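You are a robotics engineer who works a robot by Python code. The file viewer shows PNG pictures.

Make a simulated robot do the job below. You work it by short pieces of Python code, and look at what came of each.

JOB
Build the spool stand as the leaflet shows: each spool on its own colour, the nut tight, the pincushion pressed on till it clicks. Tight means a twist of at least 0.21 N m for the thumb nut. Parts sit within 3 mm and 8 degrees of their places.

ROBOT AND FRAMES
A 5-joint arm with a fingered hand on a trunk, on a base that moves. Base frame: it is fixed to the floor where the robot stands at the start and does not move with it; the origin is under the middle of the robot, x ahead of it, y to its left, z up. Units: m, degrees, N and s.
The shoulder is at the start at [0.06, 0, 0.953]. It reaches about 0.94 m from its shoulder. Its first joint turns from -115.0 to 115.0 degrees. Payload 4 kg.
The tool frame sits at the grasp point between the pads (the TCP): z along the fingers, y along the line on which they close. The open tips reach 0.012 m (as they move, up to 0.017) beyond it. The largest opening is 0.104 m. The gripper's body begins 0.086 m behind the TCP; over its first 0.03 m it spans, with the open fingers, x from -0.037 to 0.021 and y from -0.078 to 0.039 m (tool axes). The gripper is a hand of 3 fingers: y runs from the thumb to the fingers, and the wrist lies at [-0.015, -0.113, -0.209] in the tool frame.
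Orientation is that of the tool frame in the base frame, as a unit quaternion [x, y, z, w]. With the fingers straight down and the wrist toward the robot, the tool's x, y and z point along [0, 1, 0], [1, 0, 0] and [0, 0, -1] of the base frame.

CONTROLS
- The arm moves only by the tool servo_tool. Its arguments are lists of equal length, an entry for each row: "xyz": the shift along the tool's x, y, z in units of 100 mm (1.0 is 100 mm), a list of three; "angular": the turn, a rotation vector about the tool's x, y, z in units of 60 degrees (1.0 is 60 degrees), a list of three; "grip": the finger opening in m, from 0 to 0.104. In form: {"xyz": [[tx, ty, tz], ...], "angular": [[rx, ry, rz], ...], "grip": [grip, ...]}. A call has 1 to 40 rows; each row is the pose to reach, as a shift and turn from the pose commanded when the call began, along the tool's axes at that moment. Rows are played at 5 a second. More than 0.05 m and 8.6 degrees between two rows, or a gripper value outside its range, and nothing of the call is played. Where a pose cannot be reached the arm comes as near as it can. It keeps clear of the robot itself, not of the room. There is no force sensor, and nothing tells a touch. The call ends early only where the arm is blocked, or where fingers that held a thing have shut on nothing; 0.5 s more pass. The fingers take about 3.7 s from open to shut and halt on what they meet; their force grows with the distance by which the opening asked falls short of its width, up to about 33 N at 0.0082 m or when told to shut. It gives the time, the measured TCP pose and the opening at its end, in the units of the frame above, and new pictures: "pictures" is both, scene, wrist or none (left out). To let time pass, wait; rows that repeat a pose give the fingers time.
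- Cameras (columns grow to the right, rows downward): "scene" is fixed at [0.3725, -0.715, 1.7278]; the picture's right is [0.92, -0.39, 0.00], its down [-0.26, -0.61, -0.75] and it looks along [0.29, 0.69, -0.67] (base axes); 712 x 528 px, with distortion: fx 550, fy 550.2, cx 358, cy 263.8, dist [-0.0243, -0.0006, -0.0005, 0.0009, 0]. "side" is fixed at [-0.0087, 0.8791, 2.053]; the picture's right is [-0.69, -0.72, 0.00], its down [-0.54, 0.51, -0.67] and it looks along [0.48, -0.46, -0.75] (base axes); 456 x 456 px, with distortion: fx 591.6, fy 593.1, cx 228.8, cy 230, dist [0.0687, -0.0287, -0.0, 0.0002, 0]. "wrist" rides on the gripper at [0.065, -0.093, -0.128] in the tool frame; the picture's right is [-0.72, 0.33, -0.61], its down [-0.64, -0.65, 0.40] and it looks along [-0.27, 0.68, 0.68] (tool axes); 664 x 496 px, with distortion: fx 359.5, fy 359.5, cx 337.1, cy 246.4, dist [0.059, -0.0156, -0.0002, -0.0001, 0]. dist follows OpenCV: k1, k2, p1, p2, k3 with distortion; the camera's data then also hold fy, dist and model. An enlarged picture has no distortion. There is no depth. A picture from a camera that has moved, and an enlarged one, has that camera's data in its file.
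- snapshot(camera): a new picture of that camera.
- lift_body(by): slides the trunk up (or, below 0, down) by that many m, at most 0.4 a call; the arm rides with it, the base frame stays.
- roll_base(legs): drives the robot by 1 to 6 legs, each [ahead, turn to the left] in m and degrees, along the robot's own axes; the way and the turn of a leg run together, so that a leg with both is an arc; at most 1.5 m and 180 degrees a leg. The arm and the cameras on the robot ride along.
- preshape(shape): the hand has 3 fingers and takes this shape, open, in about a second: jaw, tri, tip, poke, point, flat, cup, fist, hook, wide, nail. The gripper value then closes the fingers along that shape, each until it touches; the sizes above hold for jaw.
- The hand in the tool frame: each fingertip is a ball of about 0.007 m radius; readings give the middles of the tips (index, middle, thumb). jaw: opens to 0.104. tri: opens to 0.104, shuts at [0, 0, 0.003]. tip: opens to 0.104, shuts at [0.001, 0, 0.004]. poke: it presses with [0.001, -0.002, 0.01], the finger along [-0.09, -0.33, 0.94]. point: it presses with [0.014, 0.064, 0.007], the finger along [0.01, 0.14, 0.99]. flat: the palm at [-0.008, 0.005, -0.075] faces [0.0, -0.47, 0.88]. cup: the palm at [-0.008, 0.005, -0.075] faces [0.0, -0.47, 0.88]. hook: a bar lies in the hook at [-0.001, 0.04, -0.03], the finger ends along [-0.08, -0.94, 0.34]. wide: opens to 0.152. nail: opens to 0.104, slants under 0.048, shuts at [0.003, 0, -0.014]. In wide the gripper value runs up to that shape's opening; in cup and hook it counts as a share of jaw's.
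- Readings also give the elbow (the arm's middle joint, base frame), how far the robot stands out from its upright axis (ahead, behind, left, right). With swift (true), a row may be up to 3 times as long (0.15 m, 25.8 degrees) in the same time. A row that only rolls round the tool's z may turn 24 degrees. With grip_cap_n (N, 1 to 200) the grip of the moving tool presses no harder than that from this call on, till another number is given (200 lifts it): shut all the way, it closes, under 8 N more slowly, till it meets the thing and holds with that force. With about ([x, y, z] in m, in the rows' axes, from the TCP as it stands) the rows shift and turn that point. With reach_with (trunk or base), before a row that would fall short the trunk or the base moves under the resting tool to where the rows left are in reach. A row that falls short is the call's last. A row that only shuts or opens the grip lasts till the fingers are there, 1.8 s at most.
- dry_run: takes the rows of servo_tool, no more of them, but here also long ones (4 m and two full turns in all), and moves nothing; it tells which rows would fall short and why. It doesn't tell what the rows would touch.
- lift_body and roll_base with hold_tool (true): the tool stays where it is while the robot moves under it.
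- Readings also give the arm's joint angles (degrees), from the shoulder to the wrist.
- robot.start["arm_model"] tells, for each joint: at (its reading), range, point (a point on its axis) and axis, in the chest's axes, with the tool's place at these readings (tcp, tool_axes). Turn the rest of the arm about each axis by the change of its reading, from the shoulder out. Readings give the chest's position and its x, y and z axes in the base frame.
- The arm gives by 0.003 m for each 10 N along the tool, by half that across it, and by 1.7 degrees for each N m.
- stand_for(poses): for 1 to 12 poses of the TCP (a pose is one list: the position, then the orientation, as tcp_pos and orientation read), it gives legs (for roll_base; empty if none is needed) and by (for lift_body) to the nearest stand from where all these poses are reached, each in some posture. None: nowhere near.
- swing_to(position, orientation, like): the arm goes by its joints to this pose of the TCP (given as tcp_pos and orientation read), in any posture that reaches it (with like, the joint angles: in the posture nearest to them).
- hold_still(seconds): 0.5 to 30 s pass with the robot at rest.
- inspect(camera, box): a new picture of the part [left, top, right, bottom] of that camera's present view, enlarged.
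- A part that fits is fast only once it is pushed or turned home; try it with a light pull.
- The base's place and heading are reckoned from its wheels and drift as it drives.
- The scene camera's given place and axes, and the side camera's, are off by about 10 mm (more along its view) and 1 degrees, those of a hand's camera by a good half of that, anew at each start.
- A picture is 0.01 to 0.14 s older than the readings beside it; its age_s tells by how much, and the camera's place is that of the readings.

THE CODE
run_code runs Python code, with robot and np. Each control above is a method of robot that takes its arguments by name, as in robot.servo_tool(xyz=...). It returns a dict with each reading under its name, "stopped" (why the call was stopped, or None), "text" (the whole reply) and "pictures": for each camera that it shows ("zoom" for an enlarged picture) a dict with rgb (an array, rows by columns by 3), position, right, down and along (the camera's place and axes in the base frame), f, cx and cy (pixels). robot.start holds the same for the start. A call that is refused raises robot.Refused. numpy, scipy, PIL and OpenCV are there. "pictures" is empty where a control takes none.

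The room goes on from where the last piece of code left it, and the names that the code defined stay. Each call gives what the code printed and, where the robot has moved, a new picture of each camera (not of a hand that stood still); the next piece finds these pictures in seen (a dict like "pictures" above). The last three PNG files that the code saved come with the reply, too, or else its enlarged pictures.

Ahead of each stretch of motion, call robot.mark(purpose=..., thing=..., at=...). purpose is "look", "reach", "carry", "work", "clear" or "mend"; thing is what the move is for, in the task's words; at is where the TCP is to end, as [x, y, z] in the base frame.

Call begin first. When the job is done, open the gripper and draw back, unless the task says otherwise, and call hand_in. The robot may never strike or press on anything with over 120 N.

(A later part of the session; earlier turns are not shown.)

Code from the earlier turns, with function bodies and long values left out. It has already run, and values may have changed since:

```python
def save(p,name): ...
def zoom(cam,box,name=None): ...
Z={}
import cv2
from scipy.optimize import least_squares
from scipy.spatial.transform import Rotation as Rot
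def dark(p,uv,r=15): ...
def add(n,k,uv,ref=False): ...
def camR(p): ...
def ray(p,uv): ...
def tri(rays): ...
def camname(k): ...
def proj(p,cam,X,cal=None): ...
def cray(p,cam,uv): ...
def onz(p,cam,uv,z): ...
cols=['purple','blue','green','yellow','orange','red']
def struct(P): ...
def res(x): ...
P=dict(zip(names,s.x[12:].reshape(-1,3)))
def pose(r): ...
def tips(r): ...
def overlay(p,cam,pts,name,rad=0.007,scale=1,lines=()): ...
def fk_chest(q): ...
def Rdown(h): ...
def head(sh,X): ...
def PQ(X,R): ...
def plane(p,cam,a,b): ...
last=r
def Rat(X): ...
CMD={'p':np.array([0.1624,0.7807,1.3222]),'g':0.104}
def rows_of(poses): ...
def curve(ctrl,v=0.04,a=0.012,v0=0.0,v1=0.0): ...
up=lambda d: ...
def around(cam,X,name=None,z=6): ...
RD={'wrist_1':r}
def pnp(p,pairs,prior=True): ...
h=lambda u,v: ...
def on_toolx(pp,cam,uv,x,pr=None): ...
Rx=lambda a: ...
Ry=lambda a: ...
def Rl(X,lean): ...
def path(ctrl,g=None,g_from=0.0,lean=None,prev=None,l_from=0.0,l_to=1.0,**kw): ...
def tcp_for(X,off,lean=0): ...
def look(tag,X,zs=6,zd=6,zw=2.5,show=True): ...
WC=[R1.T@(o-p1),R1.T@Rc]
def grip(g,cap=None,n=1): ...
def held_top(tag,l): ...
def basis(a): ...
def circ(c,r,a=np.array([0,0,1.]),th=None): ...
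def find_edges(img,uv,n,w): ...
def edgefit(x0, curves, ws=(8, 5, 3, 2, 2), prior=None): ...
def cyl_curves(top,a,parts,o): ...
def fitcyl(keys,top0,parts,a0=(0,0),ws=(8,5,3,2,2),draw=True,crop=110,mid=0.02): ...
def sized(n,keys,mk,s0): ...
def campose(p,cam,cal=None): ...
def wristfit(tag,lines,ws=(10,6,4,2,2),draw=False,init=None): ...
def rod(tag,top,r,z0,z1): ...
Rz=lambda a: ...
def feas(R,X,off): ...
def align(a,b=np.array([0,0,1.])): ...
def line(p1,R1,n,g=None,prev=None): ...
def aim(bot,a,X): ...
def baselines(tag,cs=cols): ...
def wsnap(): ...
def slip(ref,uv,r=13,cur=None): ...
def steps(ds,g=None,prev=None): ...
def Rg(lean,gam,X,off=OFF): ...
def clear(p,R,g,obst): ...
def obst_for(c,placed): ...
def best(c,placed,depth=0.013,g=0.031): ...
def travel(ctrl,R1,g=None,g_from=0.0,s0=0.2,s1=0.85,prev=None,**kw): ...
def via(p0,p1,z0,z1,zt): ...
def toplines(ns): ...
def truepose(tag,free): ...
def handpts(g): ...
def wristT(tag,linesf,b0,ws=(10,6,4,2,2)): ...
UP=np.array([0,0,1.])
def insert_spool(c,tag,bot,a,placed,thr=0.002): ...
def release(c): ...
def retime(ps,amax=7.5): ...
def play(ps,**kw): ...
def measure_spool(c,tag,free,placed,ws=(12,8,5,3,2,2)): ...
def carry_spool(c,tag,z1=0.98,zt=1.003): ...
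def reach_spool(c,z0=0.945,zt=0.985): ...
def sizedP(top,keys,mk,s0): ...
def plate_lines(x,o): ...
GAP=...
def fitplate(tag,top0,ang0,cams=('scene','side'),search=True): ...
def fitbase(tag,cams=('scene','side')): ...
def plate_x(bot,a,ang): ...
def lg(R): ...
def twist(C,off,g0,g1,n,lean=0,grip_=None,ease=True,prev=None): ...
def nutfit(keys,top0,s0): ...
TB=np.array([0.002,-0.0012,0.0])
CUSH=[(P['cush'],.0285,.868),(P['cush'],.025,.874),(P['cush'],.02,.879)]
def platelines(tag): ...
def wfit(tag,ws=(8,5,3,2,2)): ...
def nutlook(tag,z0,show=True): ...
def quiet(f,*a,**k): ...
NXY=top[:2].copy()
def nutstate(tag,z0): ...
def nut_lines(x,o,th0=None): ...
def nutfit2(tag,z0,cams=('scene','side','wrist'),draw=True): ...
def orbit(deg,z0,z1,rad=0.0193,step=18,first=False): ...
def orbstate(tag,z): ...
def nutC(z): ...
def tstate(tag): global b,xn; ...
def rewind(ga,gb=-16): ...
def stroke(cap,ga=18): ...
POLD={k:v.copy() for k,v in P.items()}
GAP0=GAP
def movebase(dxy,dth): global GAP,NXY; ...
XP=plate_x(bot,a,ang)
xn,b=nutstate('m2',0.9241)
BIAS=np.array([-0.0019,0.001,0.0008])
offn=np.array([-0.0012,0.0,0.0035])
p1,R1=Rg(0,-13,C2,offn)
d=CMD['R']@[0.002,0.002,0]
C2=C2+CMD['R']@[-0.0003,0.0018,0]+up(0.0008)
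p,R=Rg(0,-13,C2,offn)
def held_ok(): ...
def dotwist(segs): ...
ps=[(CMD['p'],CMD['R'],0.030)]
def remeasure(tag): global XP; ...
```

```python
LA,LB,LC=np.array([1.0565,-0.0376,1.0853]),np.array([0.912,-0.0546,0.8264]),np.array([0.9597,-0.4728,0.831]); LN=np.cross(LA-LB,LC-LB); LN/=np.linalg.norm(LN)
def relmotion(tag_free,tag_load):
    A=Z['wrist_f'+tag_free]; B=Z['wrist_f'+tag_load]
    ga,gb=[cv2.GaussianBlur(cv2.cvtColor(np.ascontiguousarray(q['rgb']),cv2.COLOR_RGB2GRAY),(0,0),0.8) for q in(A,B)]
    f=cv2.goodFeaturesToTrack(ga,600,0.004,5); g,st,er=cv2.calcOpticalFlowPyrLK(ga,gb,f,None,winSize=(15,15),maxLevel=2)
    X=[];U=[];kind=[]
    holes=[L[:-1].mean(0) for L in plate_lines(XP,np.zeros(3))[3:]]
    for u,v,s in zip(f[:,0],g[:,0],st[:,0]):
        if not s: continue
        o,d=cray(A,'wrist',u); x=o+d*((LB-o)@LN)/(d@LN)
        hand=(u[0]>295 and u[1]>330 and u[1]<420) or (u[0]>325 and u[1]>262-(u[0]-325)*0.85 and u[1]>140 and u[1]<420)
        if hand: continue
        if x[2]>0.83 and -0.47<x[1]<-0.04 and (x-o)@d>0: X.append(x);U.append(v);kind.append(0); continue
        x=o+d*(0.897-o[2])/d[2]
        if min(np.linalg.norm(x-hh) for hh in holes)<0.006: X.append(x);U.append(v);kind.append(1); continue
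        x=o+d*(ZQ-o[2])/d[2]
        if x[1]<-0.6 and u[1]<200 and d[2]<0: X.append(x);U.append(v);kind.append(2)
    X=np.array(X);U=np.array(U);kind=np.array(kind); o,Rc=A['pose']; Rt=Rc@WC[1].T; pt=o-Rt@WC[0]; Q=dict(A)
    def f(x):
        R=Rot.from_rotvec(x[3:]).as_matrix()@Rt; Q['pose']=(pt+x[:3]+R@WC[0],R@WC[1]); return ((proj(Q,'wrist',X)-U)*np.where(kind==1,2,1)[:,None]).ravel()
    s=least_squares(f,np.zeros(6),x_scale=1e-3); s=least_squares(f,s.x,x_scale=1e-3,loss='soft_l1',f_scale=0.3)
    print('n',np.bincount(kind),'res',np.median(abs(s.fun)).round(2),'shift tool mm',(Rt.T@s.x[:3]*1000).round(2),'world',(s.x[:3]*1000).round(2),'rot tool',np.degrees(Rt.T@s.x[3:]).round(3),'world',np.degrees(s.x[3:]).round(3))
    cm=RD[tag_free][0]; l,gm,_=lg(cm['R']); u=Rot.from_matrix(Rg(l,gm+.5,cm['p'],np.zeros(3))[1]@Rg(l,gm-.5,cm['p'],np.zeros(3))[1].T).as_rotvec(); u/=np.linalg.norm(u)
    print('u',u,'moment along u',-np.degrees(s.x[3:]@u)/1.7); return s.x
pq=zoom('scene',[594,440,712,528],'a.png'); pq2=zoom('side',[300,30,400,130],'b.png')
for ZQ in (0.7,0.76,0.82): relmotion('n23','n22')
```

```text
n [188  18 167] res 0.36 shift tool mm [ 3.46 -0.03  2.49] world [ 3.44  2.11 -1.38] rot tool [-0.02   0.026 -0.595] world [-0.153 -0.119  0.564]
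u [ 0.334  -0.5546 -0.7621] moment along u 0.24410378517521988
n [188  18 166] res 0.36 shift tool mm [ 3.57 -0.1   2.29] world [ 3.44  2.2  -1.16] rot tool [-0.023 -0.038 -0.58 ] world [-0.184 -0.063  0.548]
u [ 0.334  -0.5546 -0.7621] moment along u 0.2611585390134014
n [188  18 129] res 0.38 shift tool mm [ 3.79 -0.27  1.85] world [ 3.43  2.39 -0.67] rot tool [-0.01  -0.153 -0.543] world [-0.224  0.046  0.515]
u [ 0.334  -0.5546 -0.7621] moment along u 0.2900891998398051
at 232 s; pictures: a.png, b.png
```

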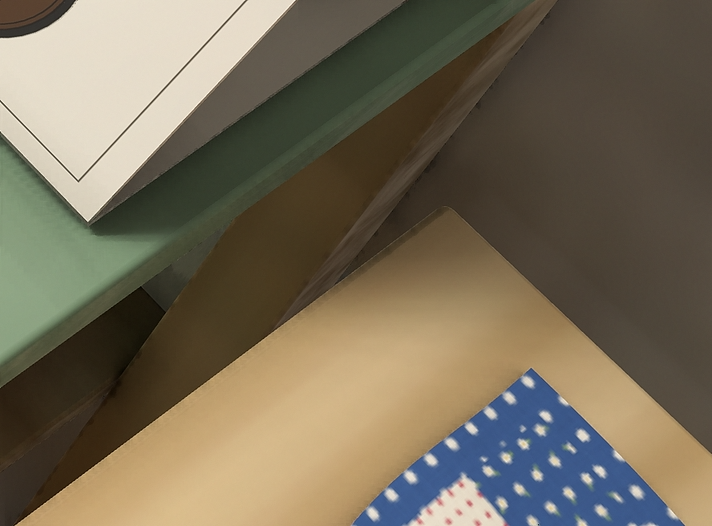

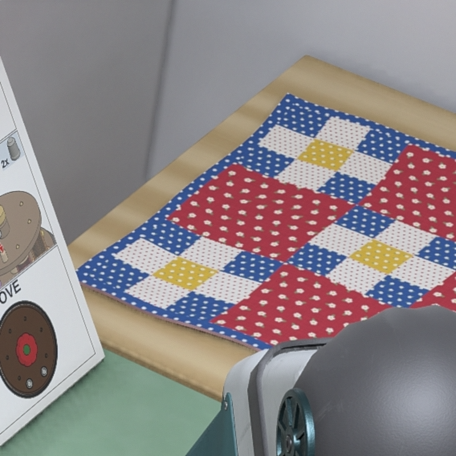

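```python
ZQ=tri([cray(pq,'scene',(532,367)),cray(pq2,'side',(76,276))])[0][2]; print(ZQ); relmotion('n23','n22')
BIAS=np.array([-0.004,0.0012,0.0003]); offn=np.array([-0.0012,0.0003,0.0035])
C1=CMD['p']+CMD['R']@offn; C2=np.r_[NXY,0.9241-0.0075]-BIAS
ps=[Rg(0,17*(1-s),C1+(C2-C1)*s,offn)+(0.030,) for s in (0.15,0.4,0.65,0.88,1)]
robot.mark(purpose='work',thing='thumb nut',at=(ps[-1][0]+up(0.006)).tolist())
play(ps); grip(0.0,10,n=3); tstate('q0')
play(steps([up(0.0015),up(0.003)])); tstate('q1')
play(steps([up(0.0015),up(0.0035)])); tstate('q2')
grip(0.030); tstate('q3')
relmotion('q3','q2')
```

```text
0.8104236840687671
n [188  18 137] res 0.38 shift tool mm [ 3.75 -0.23  1.94] world [ 3.43  2.35 -0.77] rot tool [-0.013 -0.131 -0.551] world [-0.217  0.025  0.522]
u [ 0.334  -0.5546 -0.7621] moment along u 0.28501994857284313
t 233.7 cmd [ 0.7037 -0.093   0.9198] err mm [-0.8 -0.4  0.2] deg [-0.15  0.05  0.09] gap 0.0306 q [68.9, 14.8, 0.0, 128.5, 0.0, -0.5, 0.1] chest z 1.0735 stopped None
t 235.1 cmd [ 0.7037 -0.093   0.9198] err mm [-0.6  0.  -0.1] deg [-0.21  0.15  0.09] gap 0.0217 q [68.9, 14.8, 0.0, 128.5, 0.0, -0.6, 0.3] chest z 1.0735 stopped None
[[0.0058, 0.0159, 0.0042], [-0.0112, 0.0158, 0.0042], [0.001, -0.0188, 0.0019]]
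q0 nut z 0.92408 angle 22.5 score 2551 [-0.06 -0.25]
bias [-3.2  1.6  0.3] nut in tool [-2.  -0.1  0.5] tips below top [8.1 8.1 6. ]
   hand yaw -35.9 rot err world [-0.03 -0.31 -0.15] tips [[0.0058, 0.0159, 0.0042], [-0.0112, 0.0158, 0.0042], [0.001, -0.0188, 0.0019]]
   base [ 0.07 -0.04] 0.03
t 236.0 cmd [ 0.7037 -0.093   0.9228] err mm [ 1.6  0.  -1.4] deg [-0.1   0.2   0.09] gap 0.0206 q [68.8, 14.6, 0.0, 128.4, 0.0, -0.1, 0.4] chest z 1.0735 stopped None
q1 nut z 0.92401 angle 22.6 score 2310 [-0.06 -0.19]
bias [-2.8  1.9 -1. ] nut in tool [-2.5 -0.2  2.3] tips below top [6.3 6.4 5.2]
   hand yaw -35.9 rot err world [-0.01 -0.3  -0.13] tips [[0.0058, 0.0159, 0.0042], [-0.0112, 0.0158, 0.0042], [0.0012, -0.0183, 0.0029]]
   base [ 0.06 -0.04] 0.02
t 236.9 cmd [ 0.7037 -0.093   0.9263] err mm [ 0.2  0.2 -0.7] deg [-0.1   0.2   0.09] gap 0.0169 q [68.8, 14.2, 0.0, 128.3, 0.0, 0.3, 0.4] chest z 1.0735 stopped None
q2 nut z 0.92397 angle 21.1 score 2061 [-0.04 -0.18]
bias [-2.2  2.  -1.6] nut in tool [-2.9 -0.7  5.2] tips below top [3.7 3.2 2.3]
   hand yaw -35.9 rot err world [-0.02 -0.26 -0.12] tips [[0.0057, 0.0149, 0.0045], [-0.0116, 0.0157, 0.0039], [0.0012, -0.0183, 0.0029]]
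   base [ 0.07 -0.04] 0.01
t 237.8 cmd [ 0.7037 -0.093   0.9263] err mm [ 1.2 -1.1  2. ] deg [-0.21  0.15  0.09] gap 0.0297 q [68.8, 13.9, 0.0, 128.2, 0.0, 0.7, 0.3] chest z 1.0724 stopped None
[[0.0053, 0.0226, 0.0044], [-0.0111, 0.0219, 0.0041], [0.0003, -0.0241, 0.0027]]
q3 nut z 0.92417 angle 23.3 score 2427 [ 0.04 -0.18]
bias [-2.4  1.3  1.5] nut in tool [-2.2 -1.   8.2] tips below top [ 0.6  0.3 -0.8]
   hand yaw -35.9 rot err world [-0.09 -0.36 -0.14] tips [[0.0053, 0.0226, 0.0044], [-0.0111, 0.0219, 0.0041], [0.0003, -0.0241, 0.0027]]
   base [ 0.06 -0.04] 0.02
n [213  13] res 0.27 shift tool mm [ 0.72 -0.49  2.75] world [ 0.05  0.86 -2.75] rot tool [ 0.186  0.015 -0.01 ] world [0.121 0.142 0.01 ]
u [ 0.46   -0.3331 -0.8231] moment along u 2.6153056243804863e-05
at 238 s; pictures: scene, wrist, side, fit.png
```

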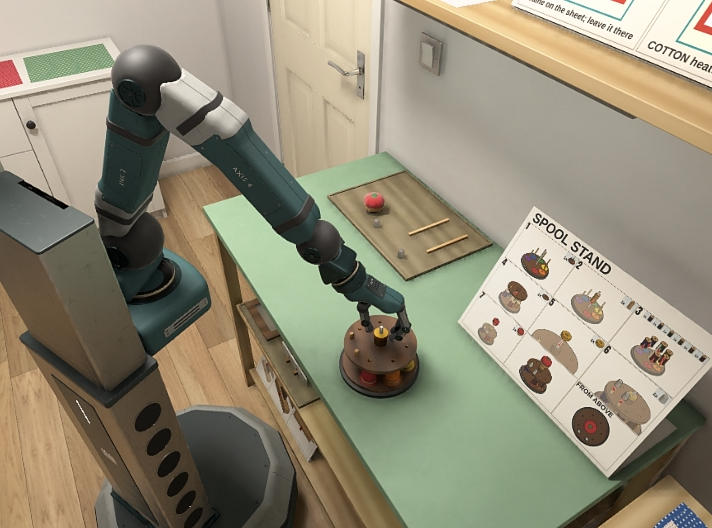

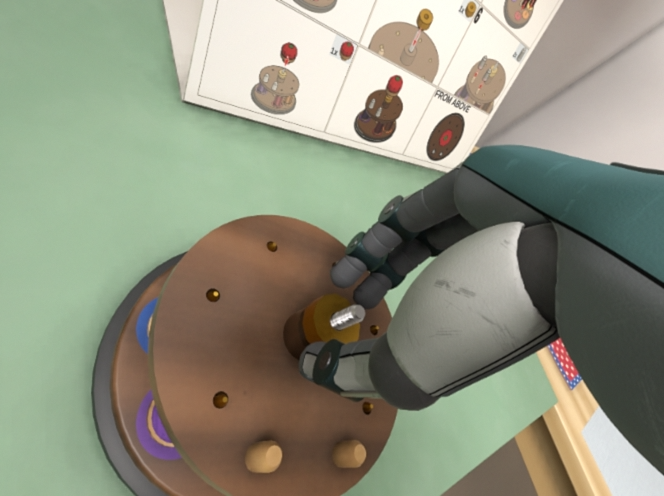

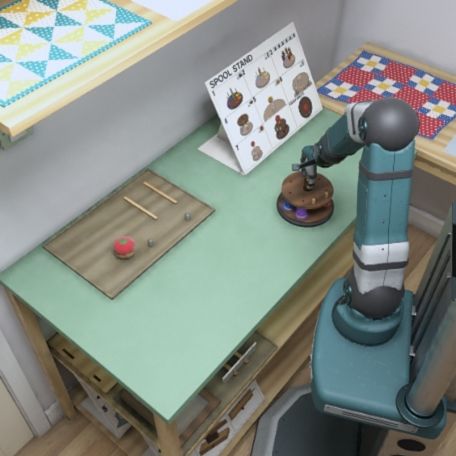

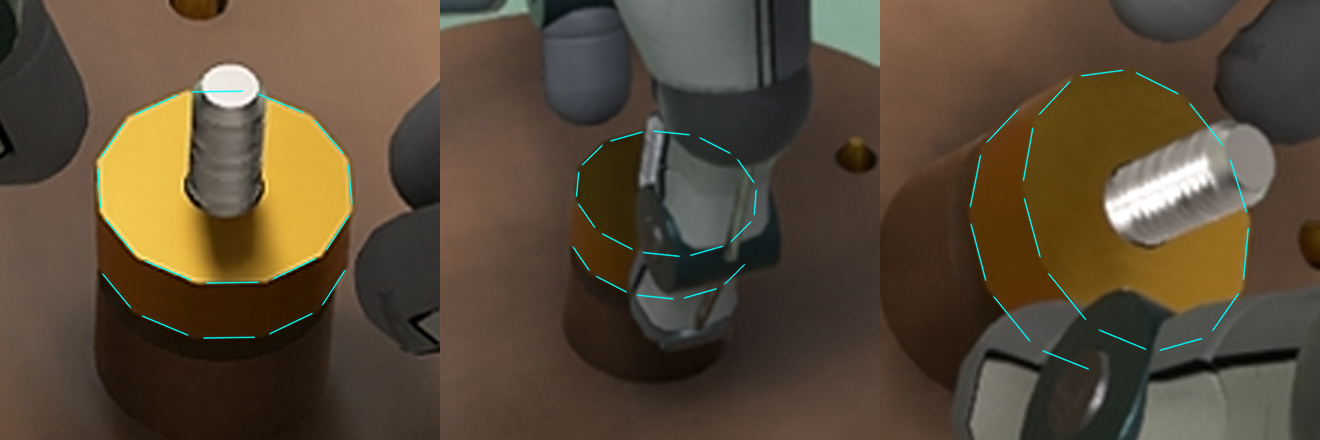

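```python
BIAS=np.array([-0.003,0.0011,0.0003]); offn=np.array([0.0,0.0003,0.0035])
C1=CMD['p']+CMD['R']@offn; C2=np.r_[NXY,0.9241-0.0078]-BIAS
ps=[Rg(0,-10*s,C1+(C2-C1)*s,offn)+(0.030,) for s in (0.2,0.55,0.85,1)]
robot.mark(purpose='work',thing='thumb nut',at=ps[-1][0].tolist())
play(ps); tstate('u0')
```

```text
t 239.0 cmd [ 0.7022 -0.0934  0.9194] err mm [0.9 0.8 1.4] deg [ 0.11 -0.02 -0.22] gap 0.0293 q [67.6, 14.6, 0.0, 128.9, 0.0, -1.5, -16.2] chest z 1.0723 stopped None
u0 nut z 0.92416 angle 23.3 score 2638 [ 0.06 -0.15]
bias [-3.1  1.9  0.8] nut in tool [-1.2  0.7  0.8] tips below top [8.8 6.  6.6]
   hand yaw -21.8 rot err world [ 0.04 -0.03  0.07] tips [[0.0063, 0.0216, 0.0039], [-0.0111, 0.0219, 0.0041], [0.0, -0.0229, 0.0028]]
   base [ 0.06 -0.04] 0.02
at 239 s; pictures: scene, wrist, side, fit.png
```

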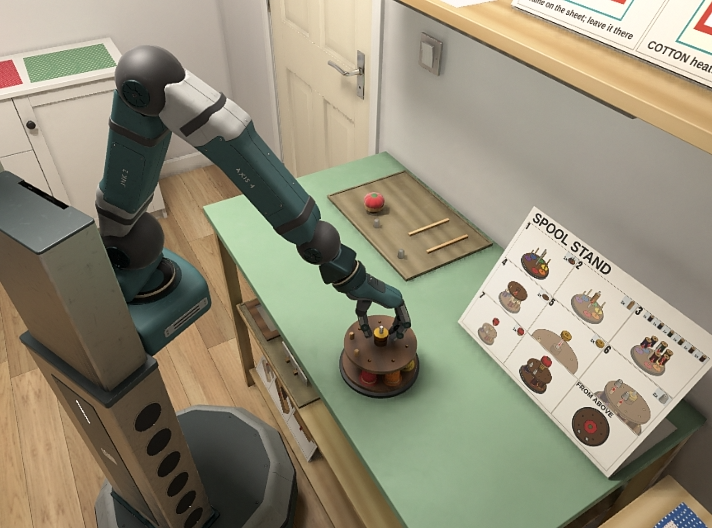

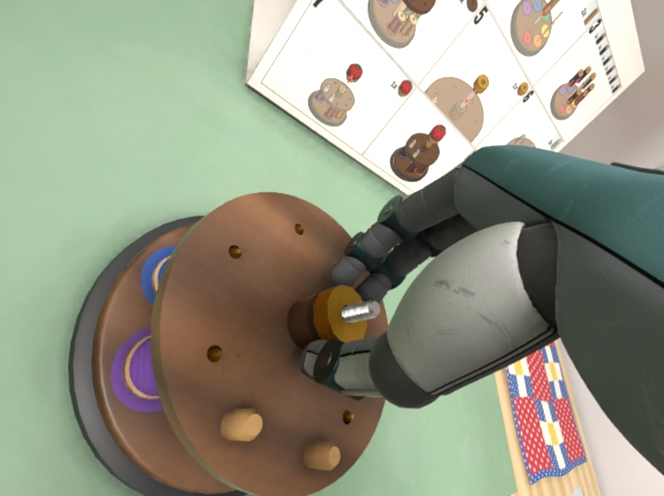

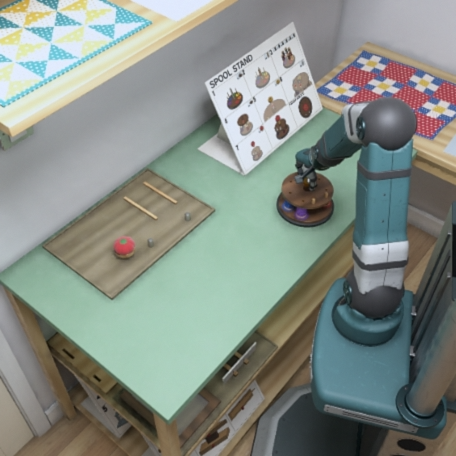

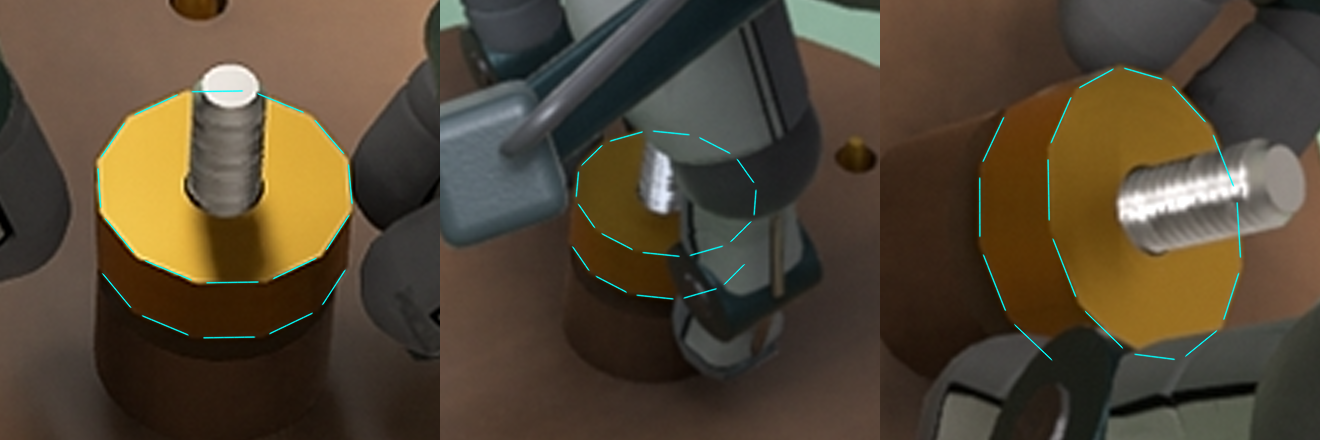

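```python
d=CMD['R']@[-0.0009,0.0003,0]; d[2]=0; C2=C2+d
play([Rg(0,-10,C2,offn)+(0.0,)]*4,grip_cap_n=20,quiet=True)
gnow=-10
def brief(tag):
    x=quiet(tstate,tag); o,Rc=Z['wrist_'+tag]['pose']; R=Rc@WC[1].T; pt=o-R@WC[0]; p,Rm=pose(last)
    print('gam %.0f nut %.1f z %.5f'%(gnow,(np.degrees(xn[1])-(GAP-GAP0))%30,xn[0]),'in tool',(R.T@(np.r_[NXY,xn[0]-0.0045]-pt)*1000).round(1),'bias',(b*1000).round(1),'rot',np.degrees(Rot.from_matrix(CMD['R'].T@Rm).as_rotvec()).round(2),'base',(x[:2]*1000).round(1),np.degrees(x[2]).round(2),'\n    tips',(np.array(last['fingertips'])*1000).round(1).tolist()); return x
for i,gb in enumerate((-7,-4,-1,2,5,8,11)):
    play(twist(C2,offn,gnow,gb,2 if i==1 else 1,ease=False),quiet=True,**({'grip_cap_n':32} if i==1 else {})); gnow=gb
    x=brief('u%d'%(i+1)); t=np.array(last['fingertips'])
    if t[2,0]>0.003 or t[2,0]<-0.0075 or t[2,1]>-0.013 or np.hypot(*x[:2])>0.001: break
lasttag='u%d'%(i+1)
```

```text
gam -7 nut 23.9 z 0.92404 in tool [-0.6 -0.3  0.5] bias [-2.3  2.   0.5] rot [ 0.08 -0.1  -0.39] base [ 0.1 -0. ] 0.05 
    tips [[6.2, 16.1, 3.7], [-10.9, 13.7, 3.7], [-1.7, -18.2, 3.1]]
gam -4 nut 23.8 z 0.92400 in tool [-1.6 -0.7  0.5] bias [-1.4  2.7  0.4] rot [ 0.06 -0.05 -0.46] base [ 0.1 -0. ] 0.03 
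    tips [[2.5, 15.8, 4.2], [-12.3, 13.7, 3.7], [-3.6, -17.6, 3.3]]
gam -1 nut 23.8 z 0.92399 in tool [-1.9 -0.6  0.6] bias [-1.2  3.   0.5] rot [ 0.17 -0.07 -0.55] base [ 0.1 -0.1] 0.02 
    tips [[2.5, 15.8, 4.2], [-12.3, 13.7, 3.7], [-4.4, -17.5, 3.6]]
gam 2 nut 19.6 z 0.92402 in tool [-1.  -0.6  0.8] bias [-1.6  2.3  0.9] rot [ 0.04 -0.21 -0.55] base [ 0.1 -0. ] 0.01 
    tips [[2.5, 15.8, 4.2], [-12.3, 13.7, 3.7], [-2.8, -18.1, 3.0]]
gam 5 nut 14.1 z 0.92395 in tool [-0.5 -0.2  0.9] bias [-2.1  2.2  0.9] rot [ 0.09 -0.23 -0.6 ] base [ 0.1 -0. ] 0.01 
    tips [[3.8, 16.8, 3.3], [-12.3, 13.7, 3.7], [-3.0, -16.7, 2.8]]
gam 8 nut 13.9 z 0.92399 in tool [-0.2 -0.1  1.1] bias [-2.3  2.1  1.2] rot [-0.1  -0.06 -0.43] base [ 0.1 -0.1] 0.0 
    tips [[5.7, 15.9, 4.5], [-11.6, 14.7, 3.7], [-3.0, -16.7, 2.8]]
gam 11 nut 14.0 z 0.92392 in tool [3.8 1.2 1. ] bias [-6.1  0.7  0.2] rot [ 0.18 -0.26 -0.26] base [ 0.1 -0. ] 0.0 
    tips [[10.7, 16.4, 3.8], [-10.5, 9.9, 1.2], [0.1, -16.1, 1.7]]
at 245 s; pictures: scene, wrist, side, fit.png
```

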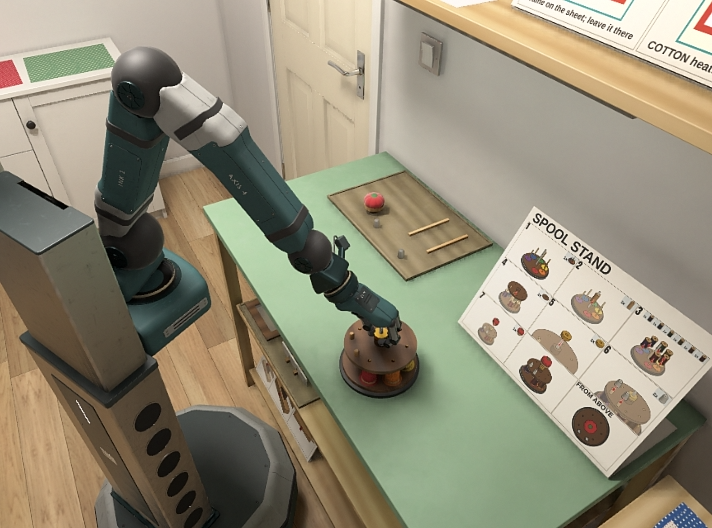

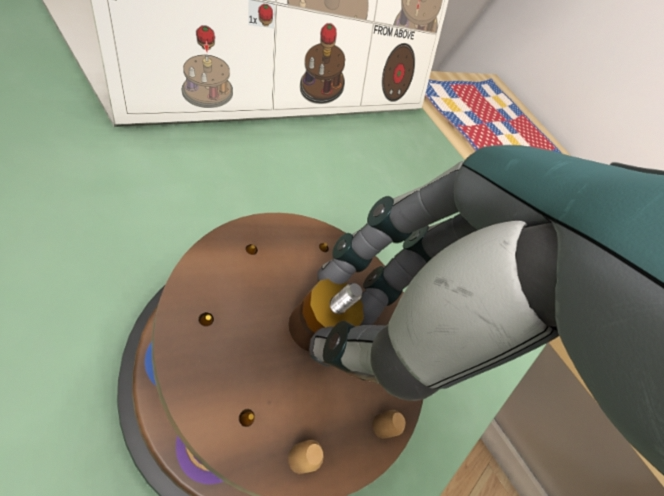

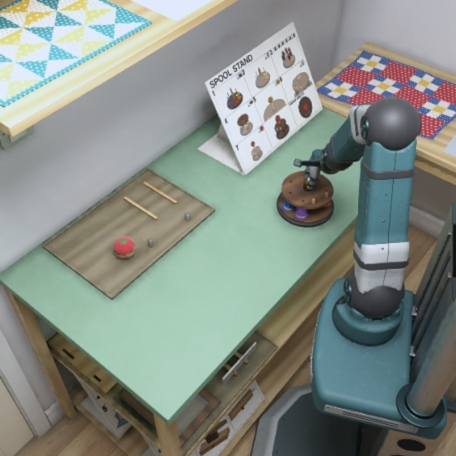

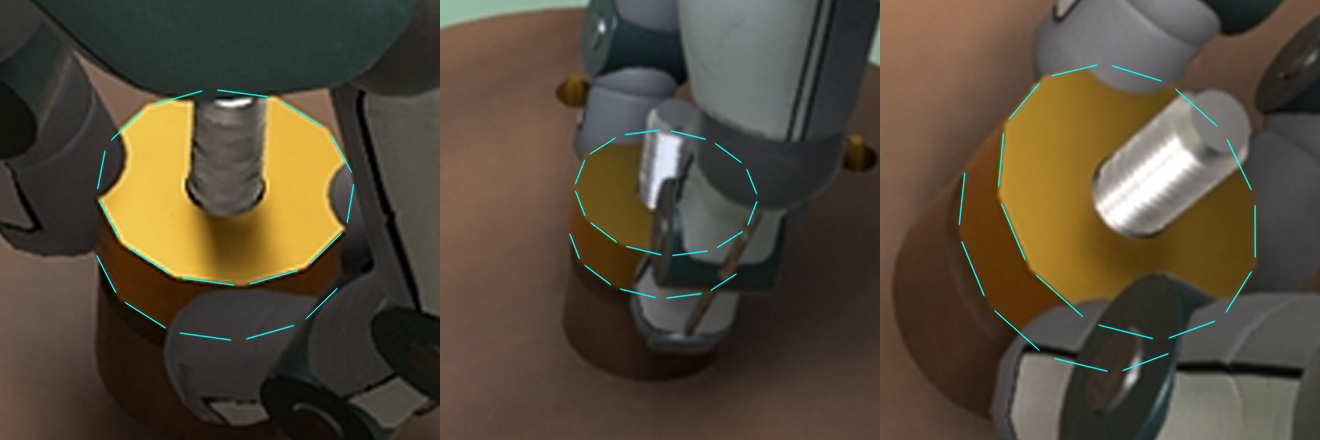

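```python
robot.mark(purpose='clear',thing='thumb nut',at=np.r_[CMD['p'][:2],0.96].tolist())
grip(0.031); brief('u9')
for tg in ['u0','u1','u2','u3','u4','u5','u6','u7','u9','q0','q3','n23','n20']:
    cm,r=RD[tg]; l,gm,_=lg(cm['R']); u=Rot.from_matrix(Rg(l,gm+.5,cm['p'],np.zeros(3))[1]@Rg(l,gm-.5,cm['p'],np.zeros(3))[1].T).as_rotvec(); u/=np.linalg.norm(u)
    Rv=Z['wrist_'+tg]['pose'][1]@WC[1].T
    print(tg,round(gm,1),'lag reading %.2f camera %.2f'%(-np.degrees(Rot.from_matrix(pose(r)[1]@cm['R'].T).as_rotvec()@u),-np.degrees(Rot.from_matrix(Rv@cm['R'].T).as_rotvec()@u)),'roll lag %.2f'%(np.degrees(np.arctan(np.tan(np.radians(gm))/0.6019))-r['joint angles'][6]))
Z['scene_th']=around('scene',(P['th1']+P['th2'])/2,'a.png'); Z['side_th']=around('side',(P['th1']+P['th2'])/2,'b.png')
```

```text
t 247.5 cmd [ 0.7014 -0.0952  0.9194] err mm [ 0.6 -0.4  0.7] deg [ 0.19  0.   -0.04] gap 0.0331 q [70.5, 14.3, 0.0, 130.7, 0.0, -3.2, 17.9] chest z 1.0726 stopped None
[[0.0063, 0.0228, 0.004], [-0.0107, 0.0228, 0.0044], [0.0004, -0.0238, 0.0033]]
gam 11 nut 15.6 z 0.92409 in tool [1.3 0.4 1.1] bias [-3.7  1.6  1. ] rot [ 0.19  0.   -0.04] base [ 0.1 -0. ] 0.0 
    tips [[6.3, 22.8, 4.0], [-10.7, 22.8, 4.4], [0.4, -23.8, 3.3]]
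u0 -10.0 lag reading 0.18 camera 0.02 roll lag -0.13
u1 -7.0 lag reading 0.37 camera 0.37 roll lag 0.17
u2 -4.0 lag reading 0.40 camera 0.59 roll lag 0.07
u3 -1.0 lag reading 0.49 camera 0.65 roll lag 0.24
u4 2.0 lag reading 0.57 camera 0.75 roll lag 0.42
u5 5.0 lag reading 0.63 camera 0.87 roll lag 0.47
u6 8.0 lag reading 0.37 camera 0.57 roll lag 0.24
u7 11.0 lag reading 0.39 camera 0.32 roll lag 0.40
u9 11.0 lag reading 0.06 camera 0.07 roll lag -0.00
q0 0.0 lag reading -0.16 camera -0.21 roll lag -0.30
q3 0.0 lag reading -0.16 camera -0.19 roll lag -0.30
n23 17.0 lag reading 0.23 camera 0.22 roll lag 0.23
n20 -13.0 lag reading -0.18 camera -0.17 roll lag -0.19
at 247 s; pictures: scene, wrist, side, fit.png, a.png, b.png
```

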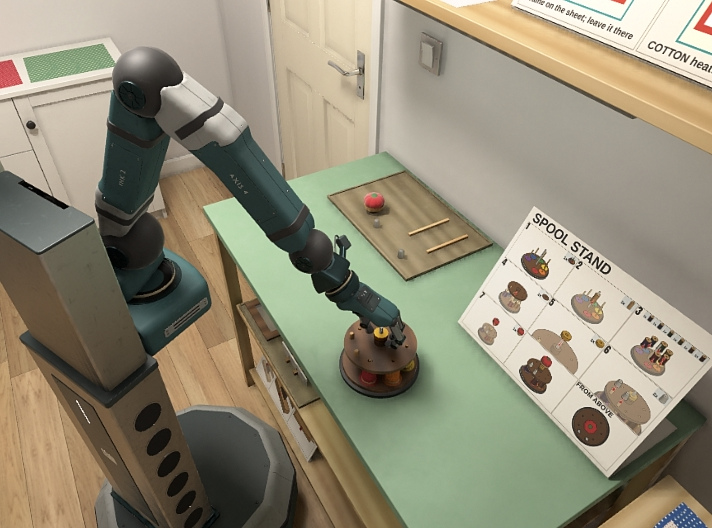

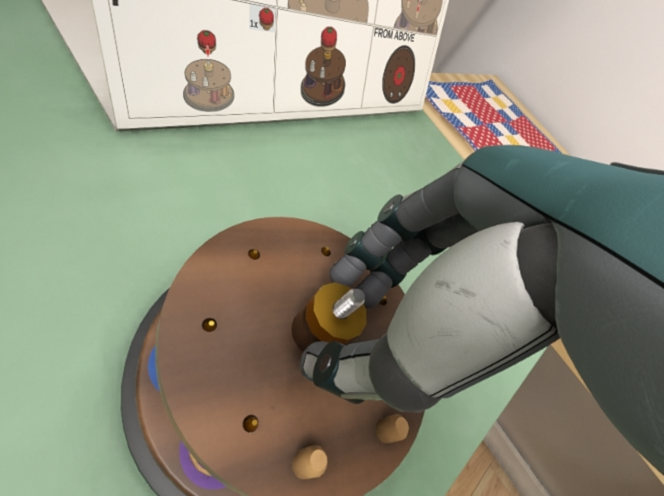

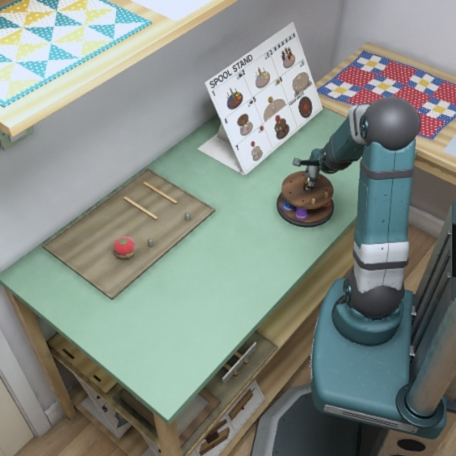

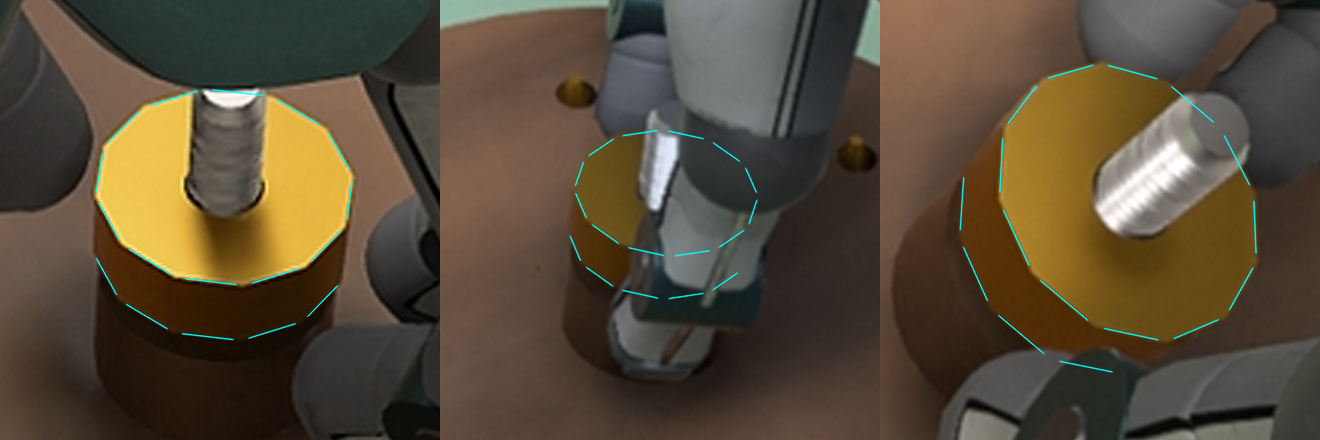

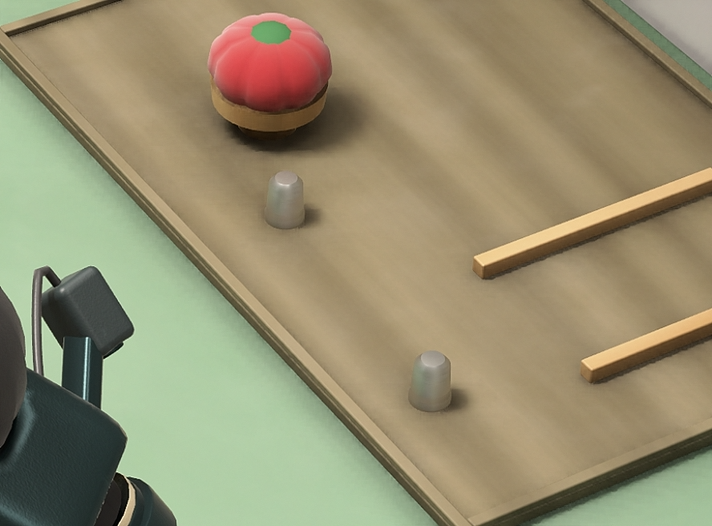

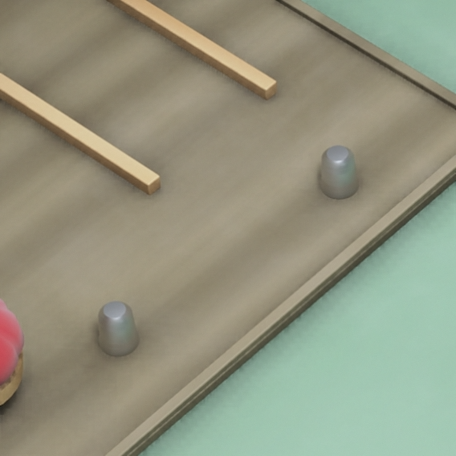

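```python
robot.mark(purpose='work',thing='thumb nut',at=Rg(0,5,C2,offn)[0].tolist())
play(twist(C2,offn,11,-10,5),quiet=True); gnow=-10; brief('v0')
o,Rc=Z['wrist_v0']['pose']; R=Rc@WC[1].T; nt=R.T@(np.r_[NXY,xn[0]-0.0045]-(o-R@WC[0]))
C2=C2+CMD['R']@np.clip(nt-np.array([-0.0004,0.0003,0.0008]),-0.002,0.002)
play([Rg(0,-10,C2,offn)+(0.0,)]*4+[Rg(0,-7,C2,offn)+(0.0,)],grip_cap_n=20,quiet=True); gnow=-7; brief('v1')
for i,gb in enumerate((-2,2,5)):
    t=np.array(last['fingertips'])
    if t[2,0]>0.002 or t[2,0]<-0.0075 or t[2,1]>-0.013 or t[1,1]<0.0115: break
    play(twist(C2,offn,gnow,gb,2,ease=False),quiet=True,grip_cap_n=32); gnow=gb
    x=brief('v%d'%(i+2))
    if np.hypot(*x[:2])>0.001: break
```

```text
gam -10 nut 14.9 z 0.92401 in tool [1.3 2.8 0.5] bias [-5.9  1.3  0.8] rot [ 0.05 -0.18 -0.47] base [ 0.1 -0.1] 0.01 
    tips [[6.3, 22.8, 4.0], [-10.7, 22.8, 4.4], [0.4, -23.8, 3.3]]
gam -7 nut 14.9 z 0.92402 in tool [-0.8  0.2  0.6] bias [-5.2  1.6  0.6] rot [ 0.2  -0.04 -0.31] base [ 0.1 -0. ] 0.0 
    tips [[6.0, 18.1, 2.6], [-11.2, 15.4, 2.9], [0.4, -17.8, 3.6]]
gam -2 nut 14.6 z 0.92398 in tool [-0.7  0.8  0.3] bias [-5.6  2.   0.2] rot [ 0.12 -0.15 -0.28] base [ 0.1 -0. ] -0.0 
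    tips [[5.9, 17.2, 2.7], [-10.9, 15.2, 3.3], [-1.8, -15.8, 1.9]]
gam 2 nut 14.2 z 0.92400 in tool [-1.   0.6  0.4] bias [-5.   2.2  0.4] rot [ 0.09 -0.31 -0.45] base [ 0.1 -0.1] -0.01 
    tips [[7.1, 16.1, 3.3], [-10.9, 15.2, 3.3], [-3.2, -16.2, 1.8]]
gam 5 nut 13.9 z 0.92398 in tool [-0.8  0.5  0.5] bias [-4.9  2.2  0.6] rot [ 0.14 -0.08 -0.5 ] base [ 0.1 -0.1] 0.01 
    tips [[7.1, 16.1, 3.3], [-10.9, 15.2, 3.3], [-3.8, -15.2, 2.2]]
at 253 s; pictures: scene, wrist, side, fit.png
```

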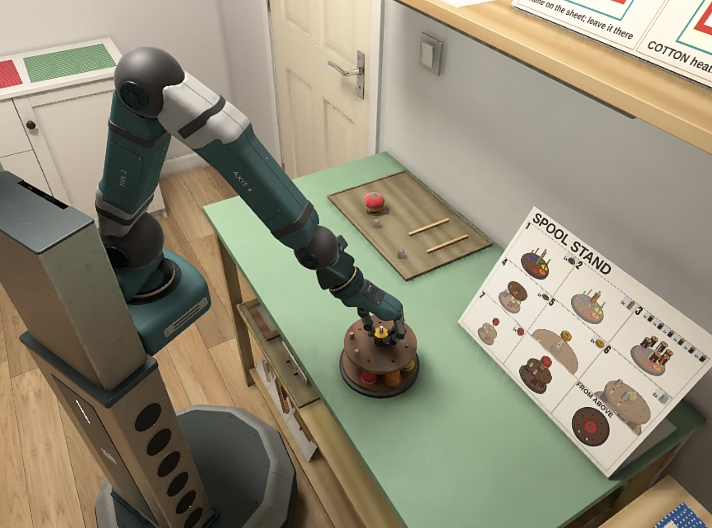

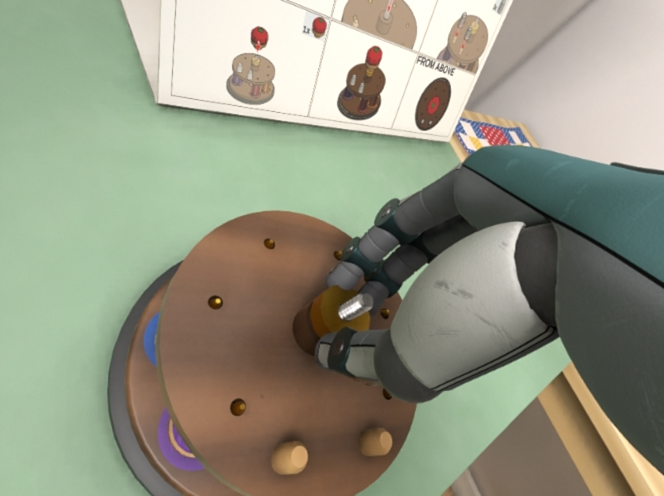

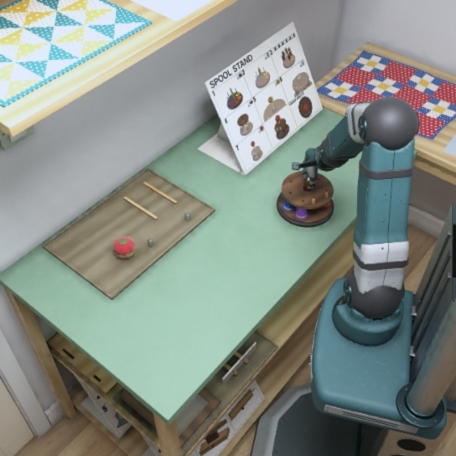

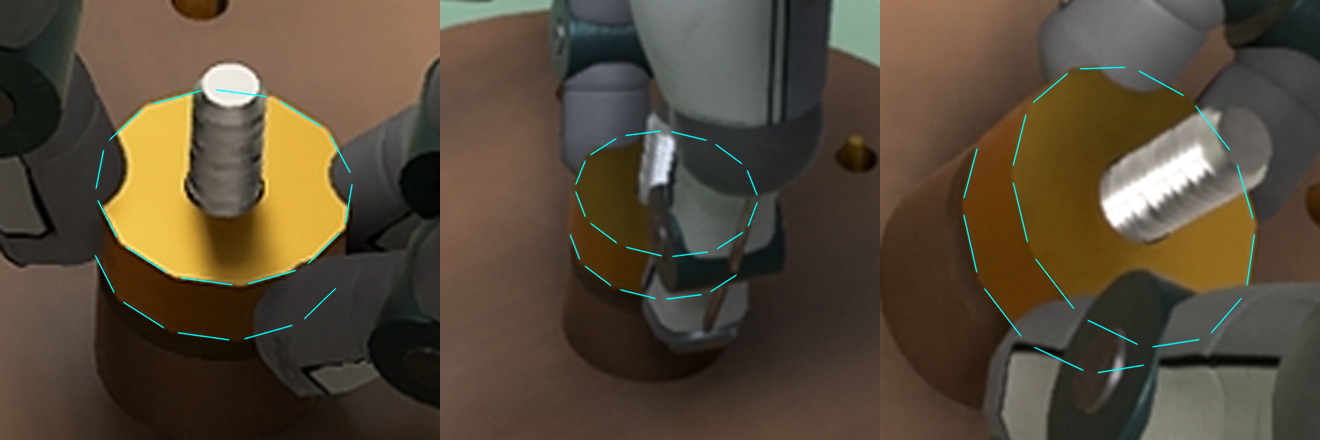

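```python
for i,gb in enumerate((8,11,14)):
    t=np.array(last['fingertips'])
    if t[2,0]>0.001 or t[2,0]<-0.0075 or t[2,1]>-0.013 or t[1,1]<0.0115: break
    play(twist(C2,offn,gnow,gb,1,ease=False),quiet=True); gnow=gb
    x=brief('v%d'%(i+5)); lasttag='v%d'%(i+5)
    if np.hypot(*x[:2])>0.0007: break
robot.mark(purpose='clear',thing='thumb nut',at=np.r_[CMD['p'][:2],0.96].tolist())
grip(0.031,10); brief('v9'); relmotion('v9',lasttag)
```

```text
gam 8 nut 13.9 z 0.92399 in tool [-0.8  0.5  0.7] bias [-4.7  2.2  0.9] rot [ 0.19 -0.19 -0.52] base [ 0.1 -0.1] -0.01 
    tips [[7.1, 16.1, 3.3], [-10.9, 15.2, 3.3], [-3.8, -15.2, 2.2]]
gam 11 nut 13.8 z 0.92397 in tool [-0.6  0.6  0.8] bias [-4.8  2.2  0.9] rot [ 0.17 -0.51 -0.73] base [ 0.1 -0.1] -0.01 
    tips [[7.1, 16.1, 3.3], [-11.2, 15.9, 3.5], [-4.9, -16.1, 1.8]]
gam 14 nut 11.5 z 0.92391 in tool [-0.4  0.7  0.8] bias [-4.8  2.2  0.9] rot [ 0.16 -0.38 -0.7 ] base [ 0.1 -0. ] -0.03 
    tips [[7.1, 16.1, 3.3], [-11.2, 15.9, 3.5], [-4.8, -16.0, 2.3]]
t 255.5 cmd [ 0.7038 -0.0944  0.9194] err mm [-0.8 -1.   0.5] deg [ 0.03 -0.15 -0.13] gap 0.0306 q [70.6, 14.5, 0.0, 131.4, 0.0, -5.1, 22.3] chest z 1.0732 stopped None
[[0.0062, 0.0229, 0.004], [-0.0106, 0.0227, 0.0045], [0.0002, -0.0235, 0.0031]]
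gam 14 nut 12.7 z 0.92409 in tool [-0.3 -0.8  0.4] bias [-4.   0.9  0.7] rot [ 0.03 -0.15 -0.13] base [ 0.1 -0. ] -0.05 
    tips [[6.2, 22.9, 4.0], [-10.6, 22.7, 4.5], [0.2, -23.5, 3.1]]
n [199  17 114] res 0.23 shift tool mm [ 0.08 -1.53 -0.28] world [-0.87  1.26  0.28] rot tool [ 0.066 -0.406 -0.756] world [-0.331  0.268  0.748]
u [ 0.3553 -0.5133 -0.7812] moment along u 0.49414357118653945
at 256 s; pictures: scene, wrist, side, fit.png
```

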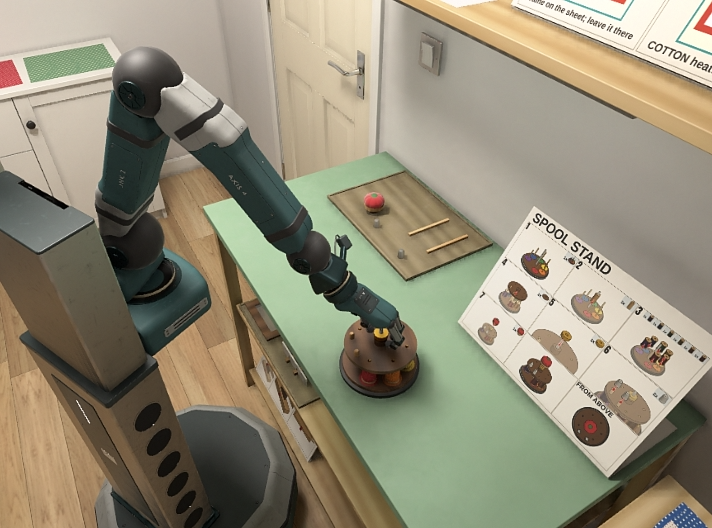

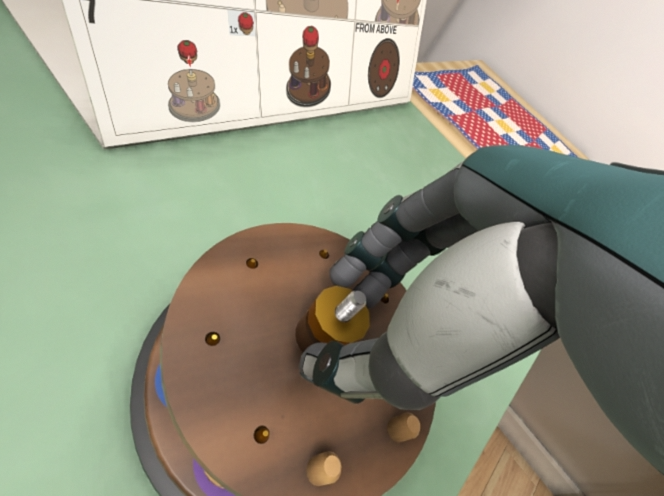

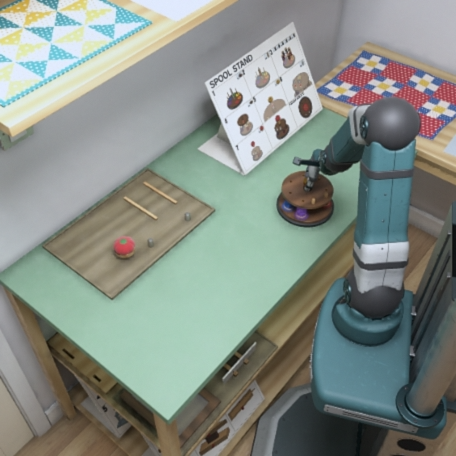

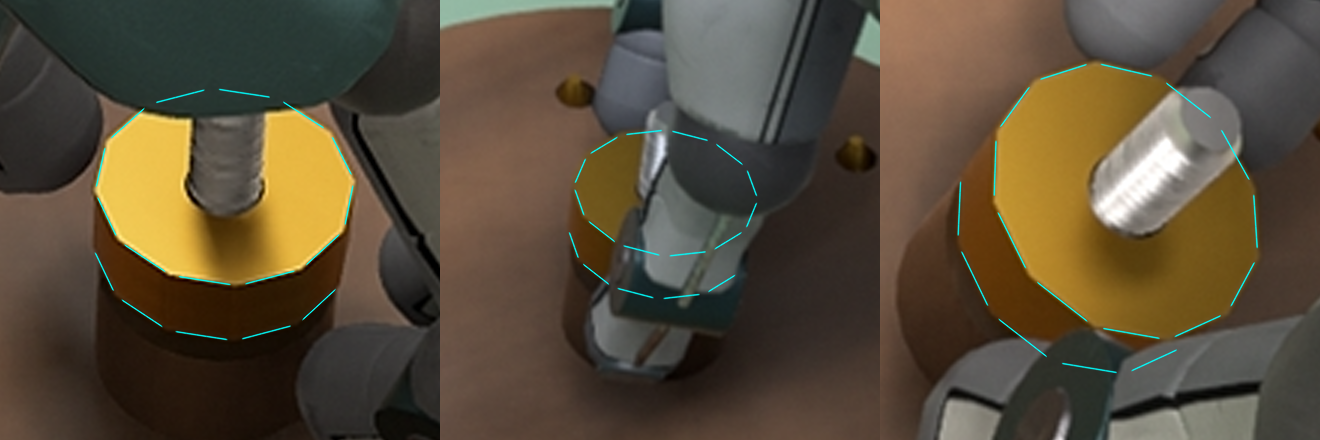

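```python
CMD['p']=CMD['p']+[-0.0025,0,0]; BIAS=np.array([-0.0015,0.001,0.0007])
def cone_lines(top,a,o,s):
    r0,r1,z1,r2,H=s
    L=cyl_curves(top,a,[('full',r0,0),('front',r2,H)],o)
    A=cyl_curves(top,a,[('side',r1,z1,z1)],o); B=cyl_curves(top,a,[('side',r2,H,H)],o)
    return L+[np.linspace(p[0],q[0],20) for p,q in zip(A,B)]
for n,keys in (('th1',['scene_th','side_th','wrist_y1']),('th2',['scene_th','side_th'])):
    keys=keys[:2]
    x=edgefit(np.r_[P[n],0.0048,0.0075,0.009,0.022],lambda x:[(Z[k],proj(Z[k],camname(k),L)) for k in keys for L in cone_lines(x[:3],UP,campose(Z[k],camname(k))[0],(x[3],x[4],0.004,x[5],x[6]))],ws=(3,2,2),prior=np.array([.001]*7)); print(n,x); P[n]=x[:3]; THS=(x[3],x[4],0.004,x[5],x[6])
remeasure('m4')
for n,s in (('pegA',-22.7),('pegB',22.7)):
    th=XP[5]+np.radians(s); x0=XP[:3]+0.057*np.array([np.cos(th),np.sin(th),0])
    x=edgefit(np.r_[x0,0.0035,0.0053],lambda x:[(Z[k],proj(Z[k],camname(k),L)) for k in('scene_m4','side_m4') for L in cyl_curves(x[:3],UP,[('full',x[3],0),('side',x[4],0.005,0.013),('front',x[4],0.014)],campose(Z[k],camname(k))[0])],ws=(3,2,2),prior=np.array([.001]*5)); print(n,x0,x); P[n]=x[:3]
def STAND(): return [(P['post'],.004,.94),(P['post'],.014,.9242),(P['post'],.072,.8963)]+[(P['ft_'+c],.0025,.8995) for c in cols]
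OFFT=np.array([-0.0018,0.0003,0.003])
for n in ('pegA','pegB'):
    p,R=Rg(0,0,np.r_[P[n][:2],0.8963+0.012],OFFT); print(n,[clear(p+up(u),R,0.021,STAND()) for u in (0,0.01,0.02)])
def reach_th(n):
    t,Rt=Rg(0,0,np.r_[P[n][:2],0.8284+0.0115]-TB,OFFT)
    robot.mark(purpose='reach',thing='thimble',at=t.tolist())
    ps=travel(via(CMD['p'],t,0.958,0.875,0.98),Rt,g=0.027,g_from=0.3,s0=0.28,s1=0.8,a=0.008)
    c1=min(clear(p+BIAS,R,g,[(P['post'],.004,.94)]) for p,R,g in ps[2:]); c2=min(clear(p+TB,R,g,CUSH) for p,R,g in ps); print(c1,c2); assert c1>0.004 and c2>0.005
    play(ps); look(n+'a',P[n],zw=2.2)
    b=wristT(n+'a',lambda o:cone_lines(P[n],UP,o,THS),TB,ws=(14,10,6,4,2))
    print('thimble in tool',CMD['R'].T@(np.r_[P[n][:2],0.8284+0.0115]-CMD['p']-b),last['fingertips']); return b
TB=np.array([0.001,0.0005,0.0]); b=reach_th('th2')
```

```text
edgefit n 211 inl 186 med 0.21
th1 [0.8847 0.3219 0.8504 0.005  0.0075 0.009  0.0221]
edgefit n 202 inl 165 med 0.22
th2 [0.8893 0.1873 0.8503 0.0051 0.0076 0.009  0.022 ]
edgefit n 185 inl 144 med 0.24
edgefit n 352 inl 288 med 0.25
bot [ 0.6993 -0.0927  0.8883] bot-post [ -0.    0.  -51.6] tilt deg [-0.02 -0.02] gap dir 169.3 to turn 0.7
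post [ 0.6994 -0.0927  0.9399] moved [-7.2 -6.4  0. ] turned -1.98
edgefit n 229 inl 204 med 0.23
pegA [ 0.6517 -0.0614  0.9103] [ 0.6513 -0.0614  0.9103  0.0035  0.0052]
edgefit n 188 inl 175 med 0.22
pegB [ 0.6435 -0.1046  0.9103] [ 0.6431 -0.1046  0.9103  0.0036  0.0053]
pegA [np.float64(0.003838252703288629), np.float64(0.007327287316004219), np.float64(0.01355172523554135)]
pegB [np.float64(0.00400000000000001), np.float64(0.012695230252327702), np.float64(0.020527331086686532)]
0.015737363120763313 0.15717061339110636
t 259.6 cmd [0.888  0.1886 0.8429] err mm [0.9 1.2 1.9] deg [-0.   -0.   -0.17] gap 0.0286 q [33.1, 36.9, 0.0, 107.6, 0.0, -1.4, 0.0] chest z 1.0732 stopped None
edgefit n 86 inl 76 med 0.21
true-cmd [-0.6  1.8  2.7]
thimble in tool [-0.0031  0.0019  0.0057] [[0.0062, 0.0209, 0.0039], [-0.0104, 0.0209, 0.0047], [-0.0005, -0.021, 0.0034]]
at 260 s; pictures: scene, wrist, side, a.png, b.png, c.png
```

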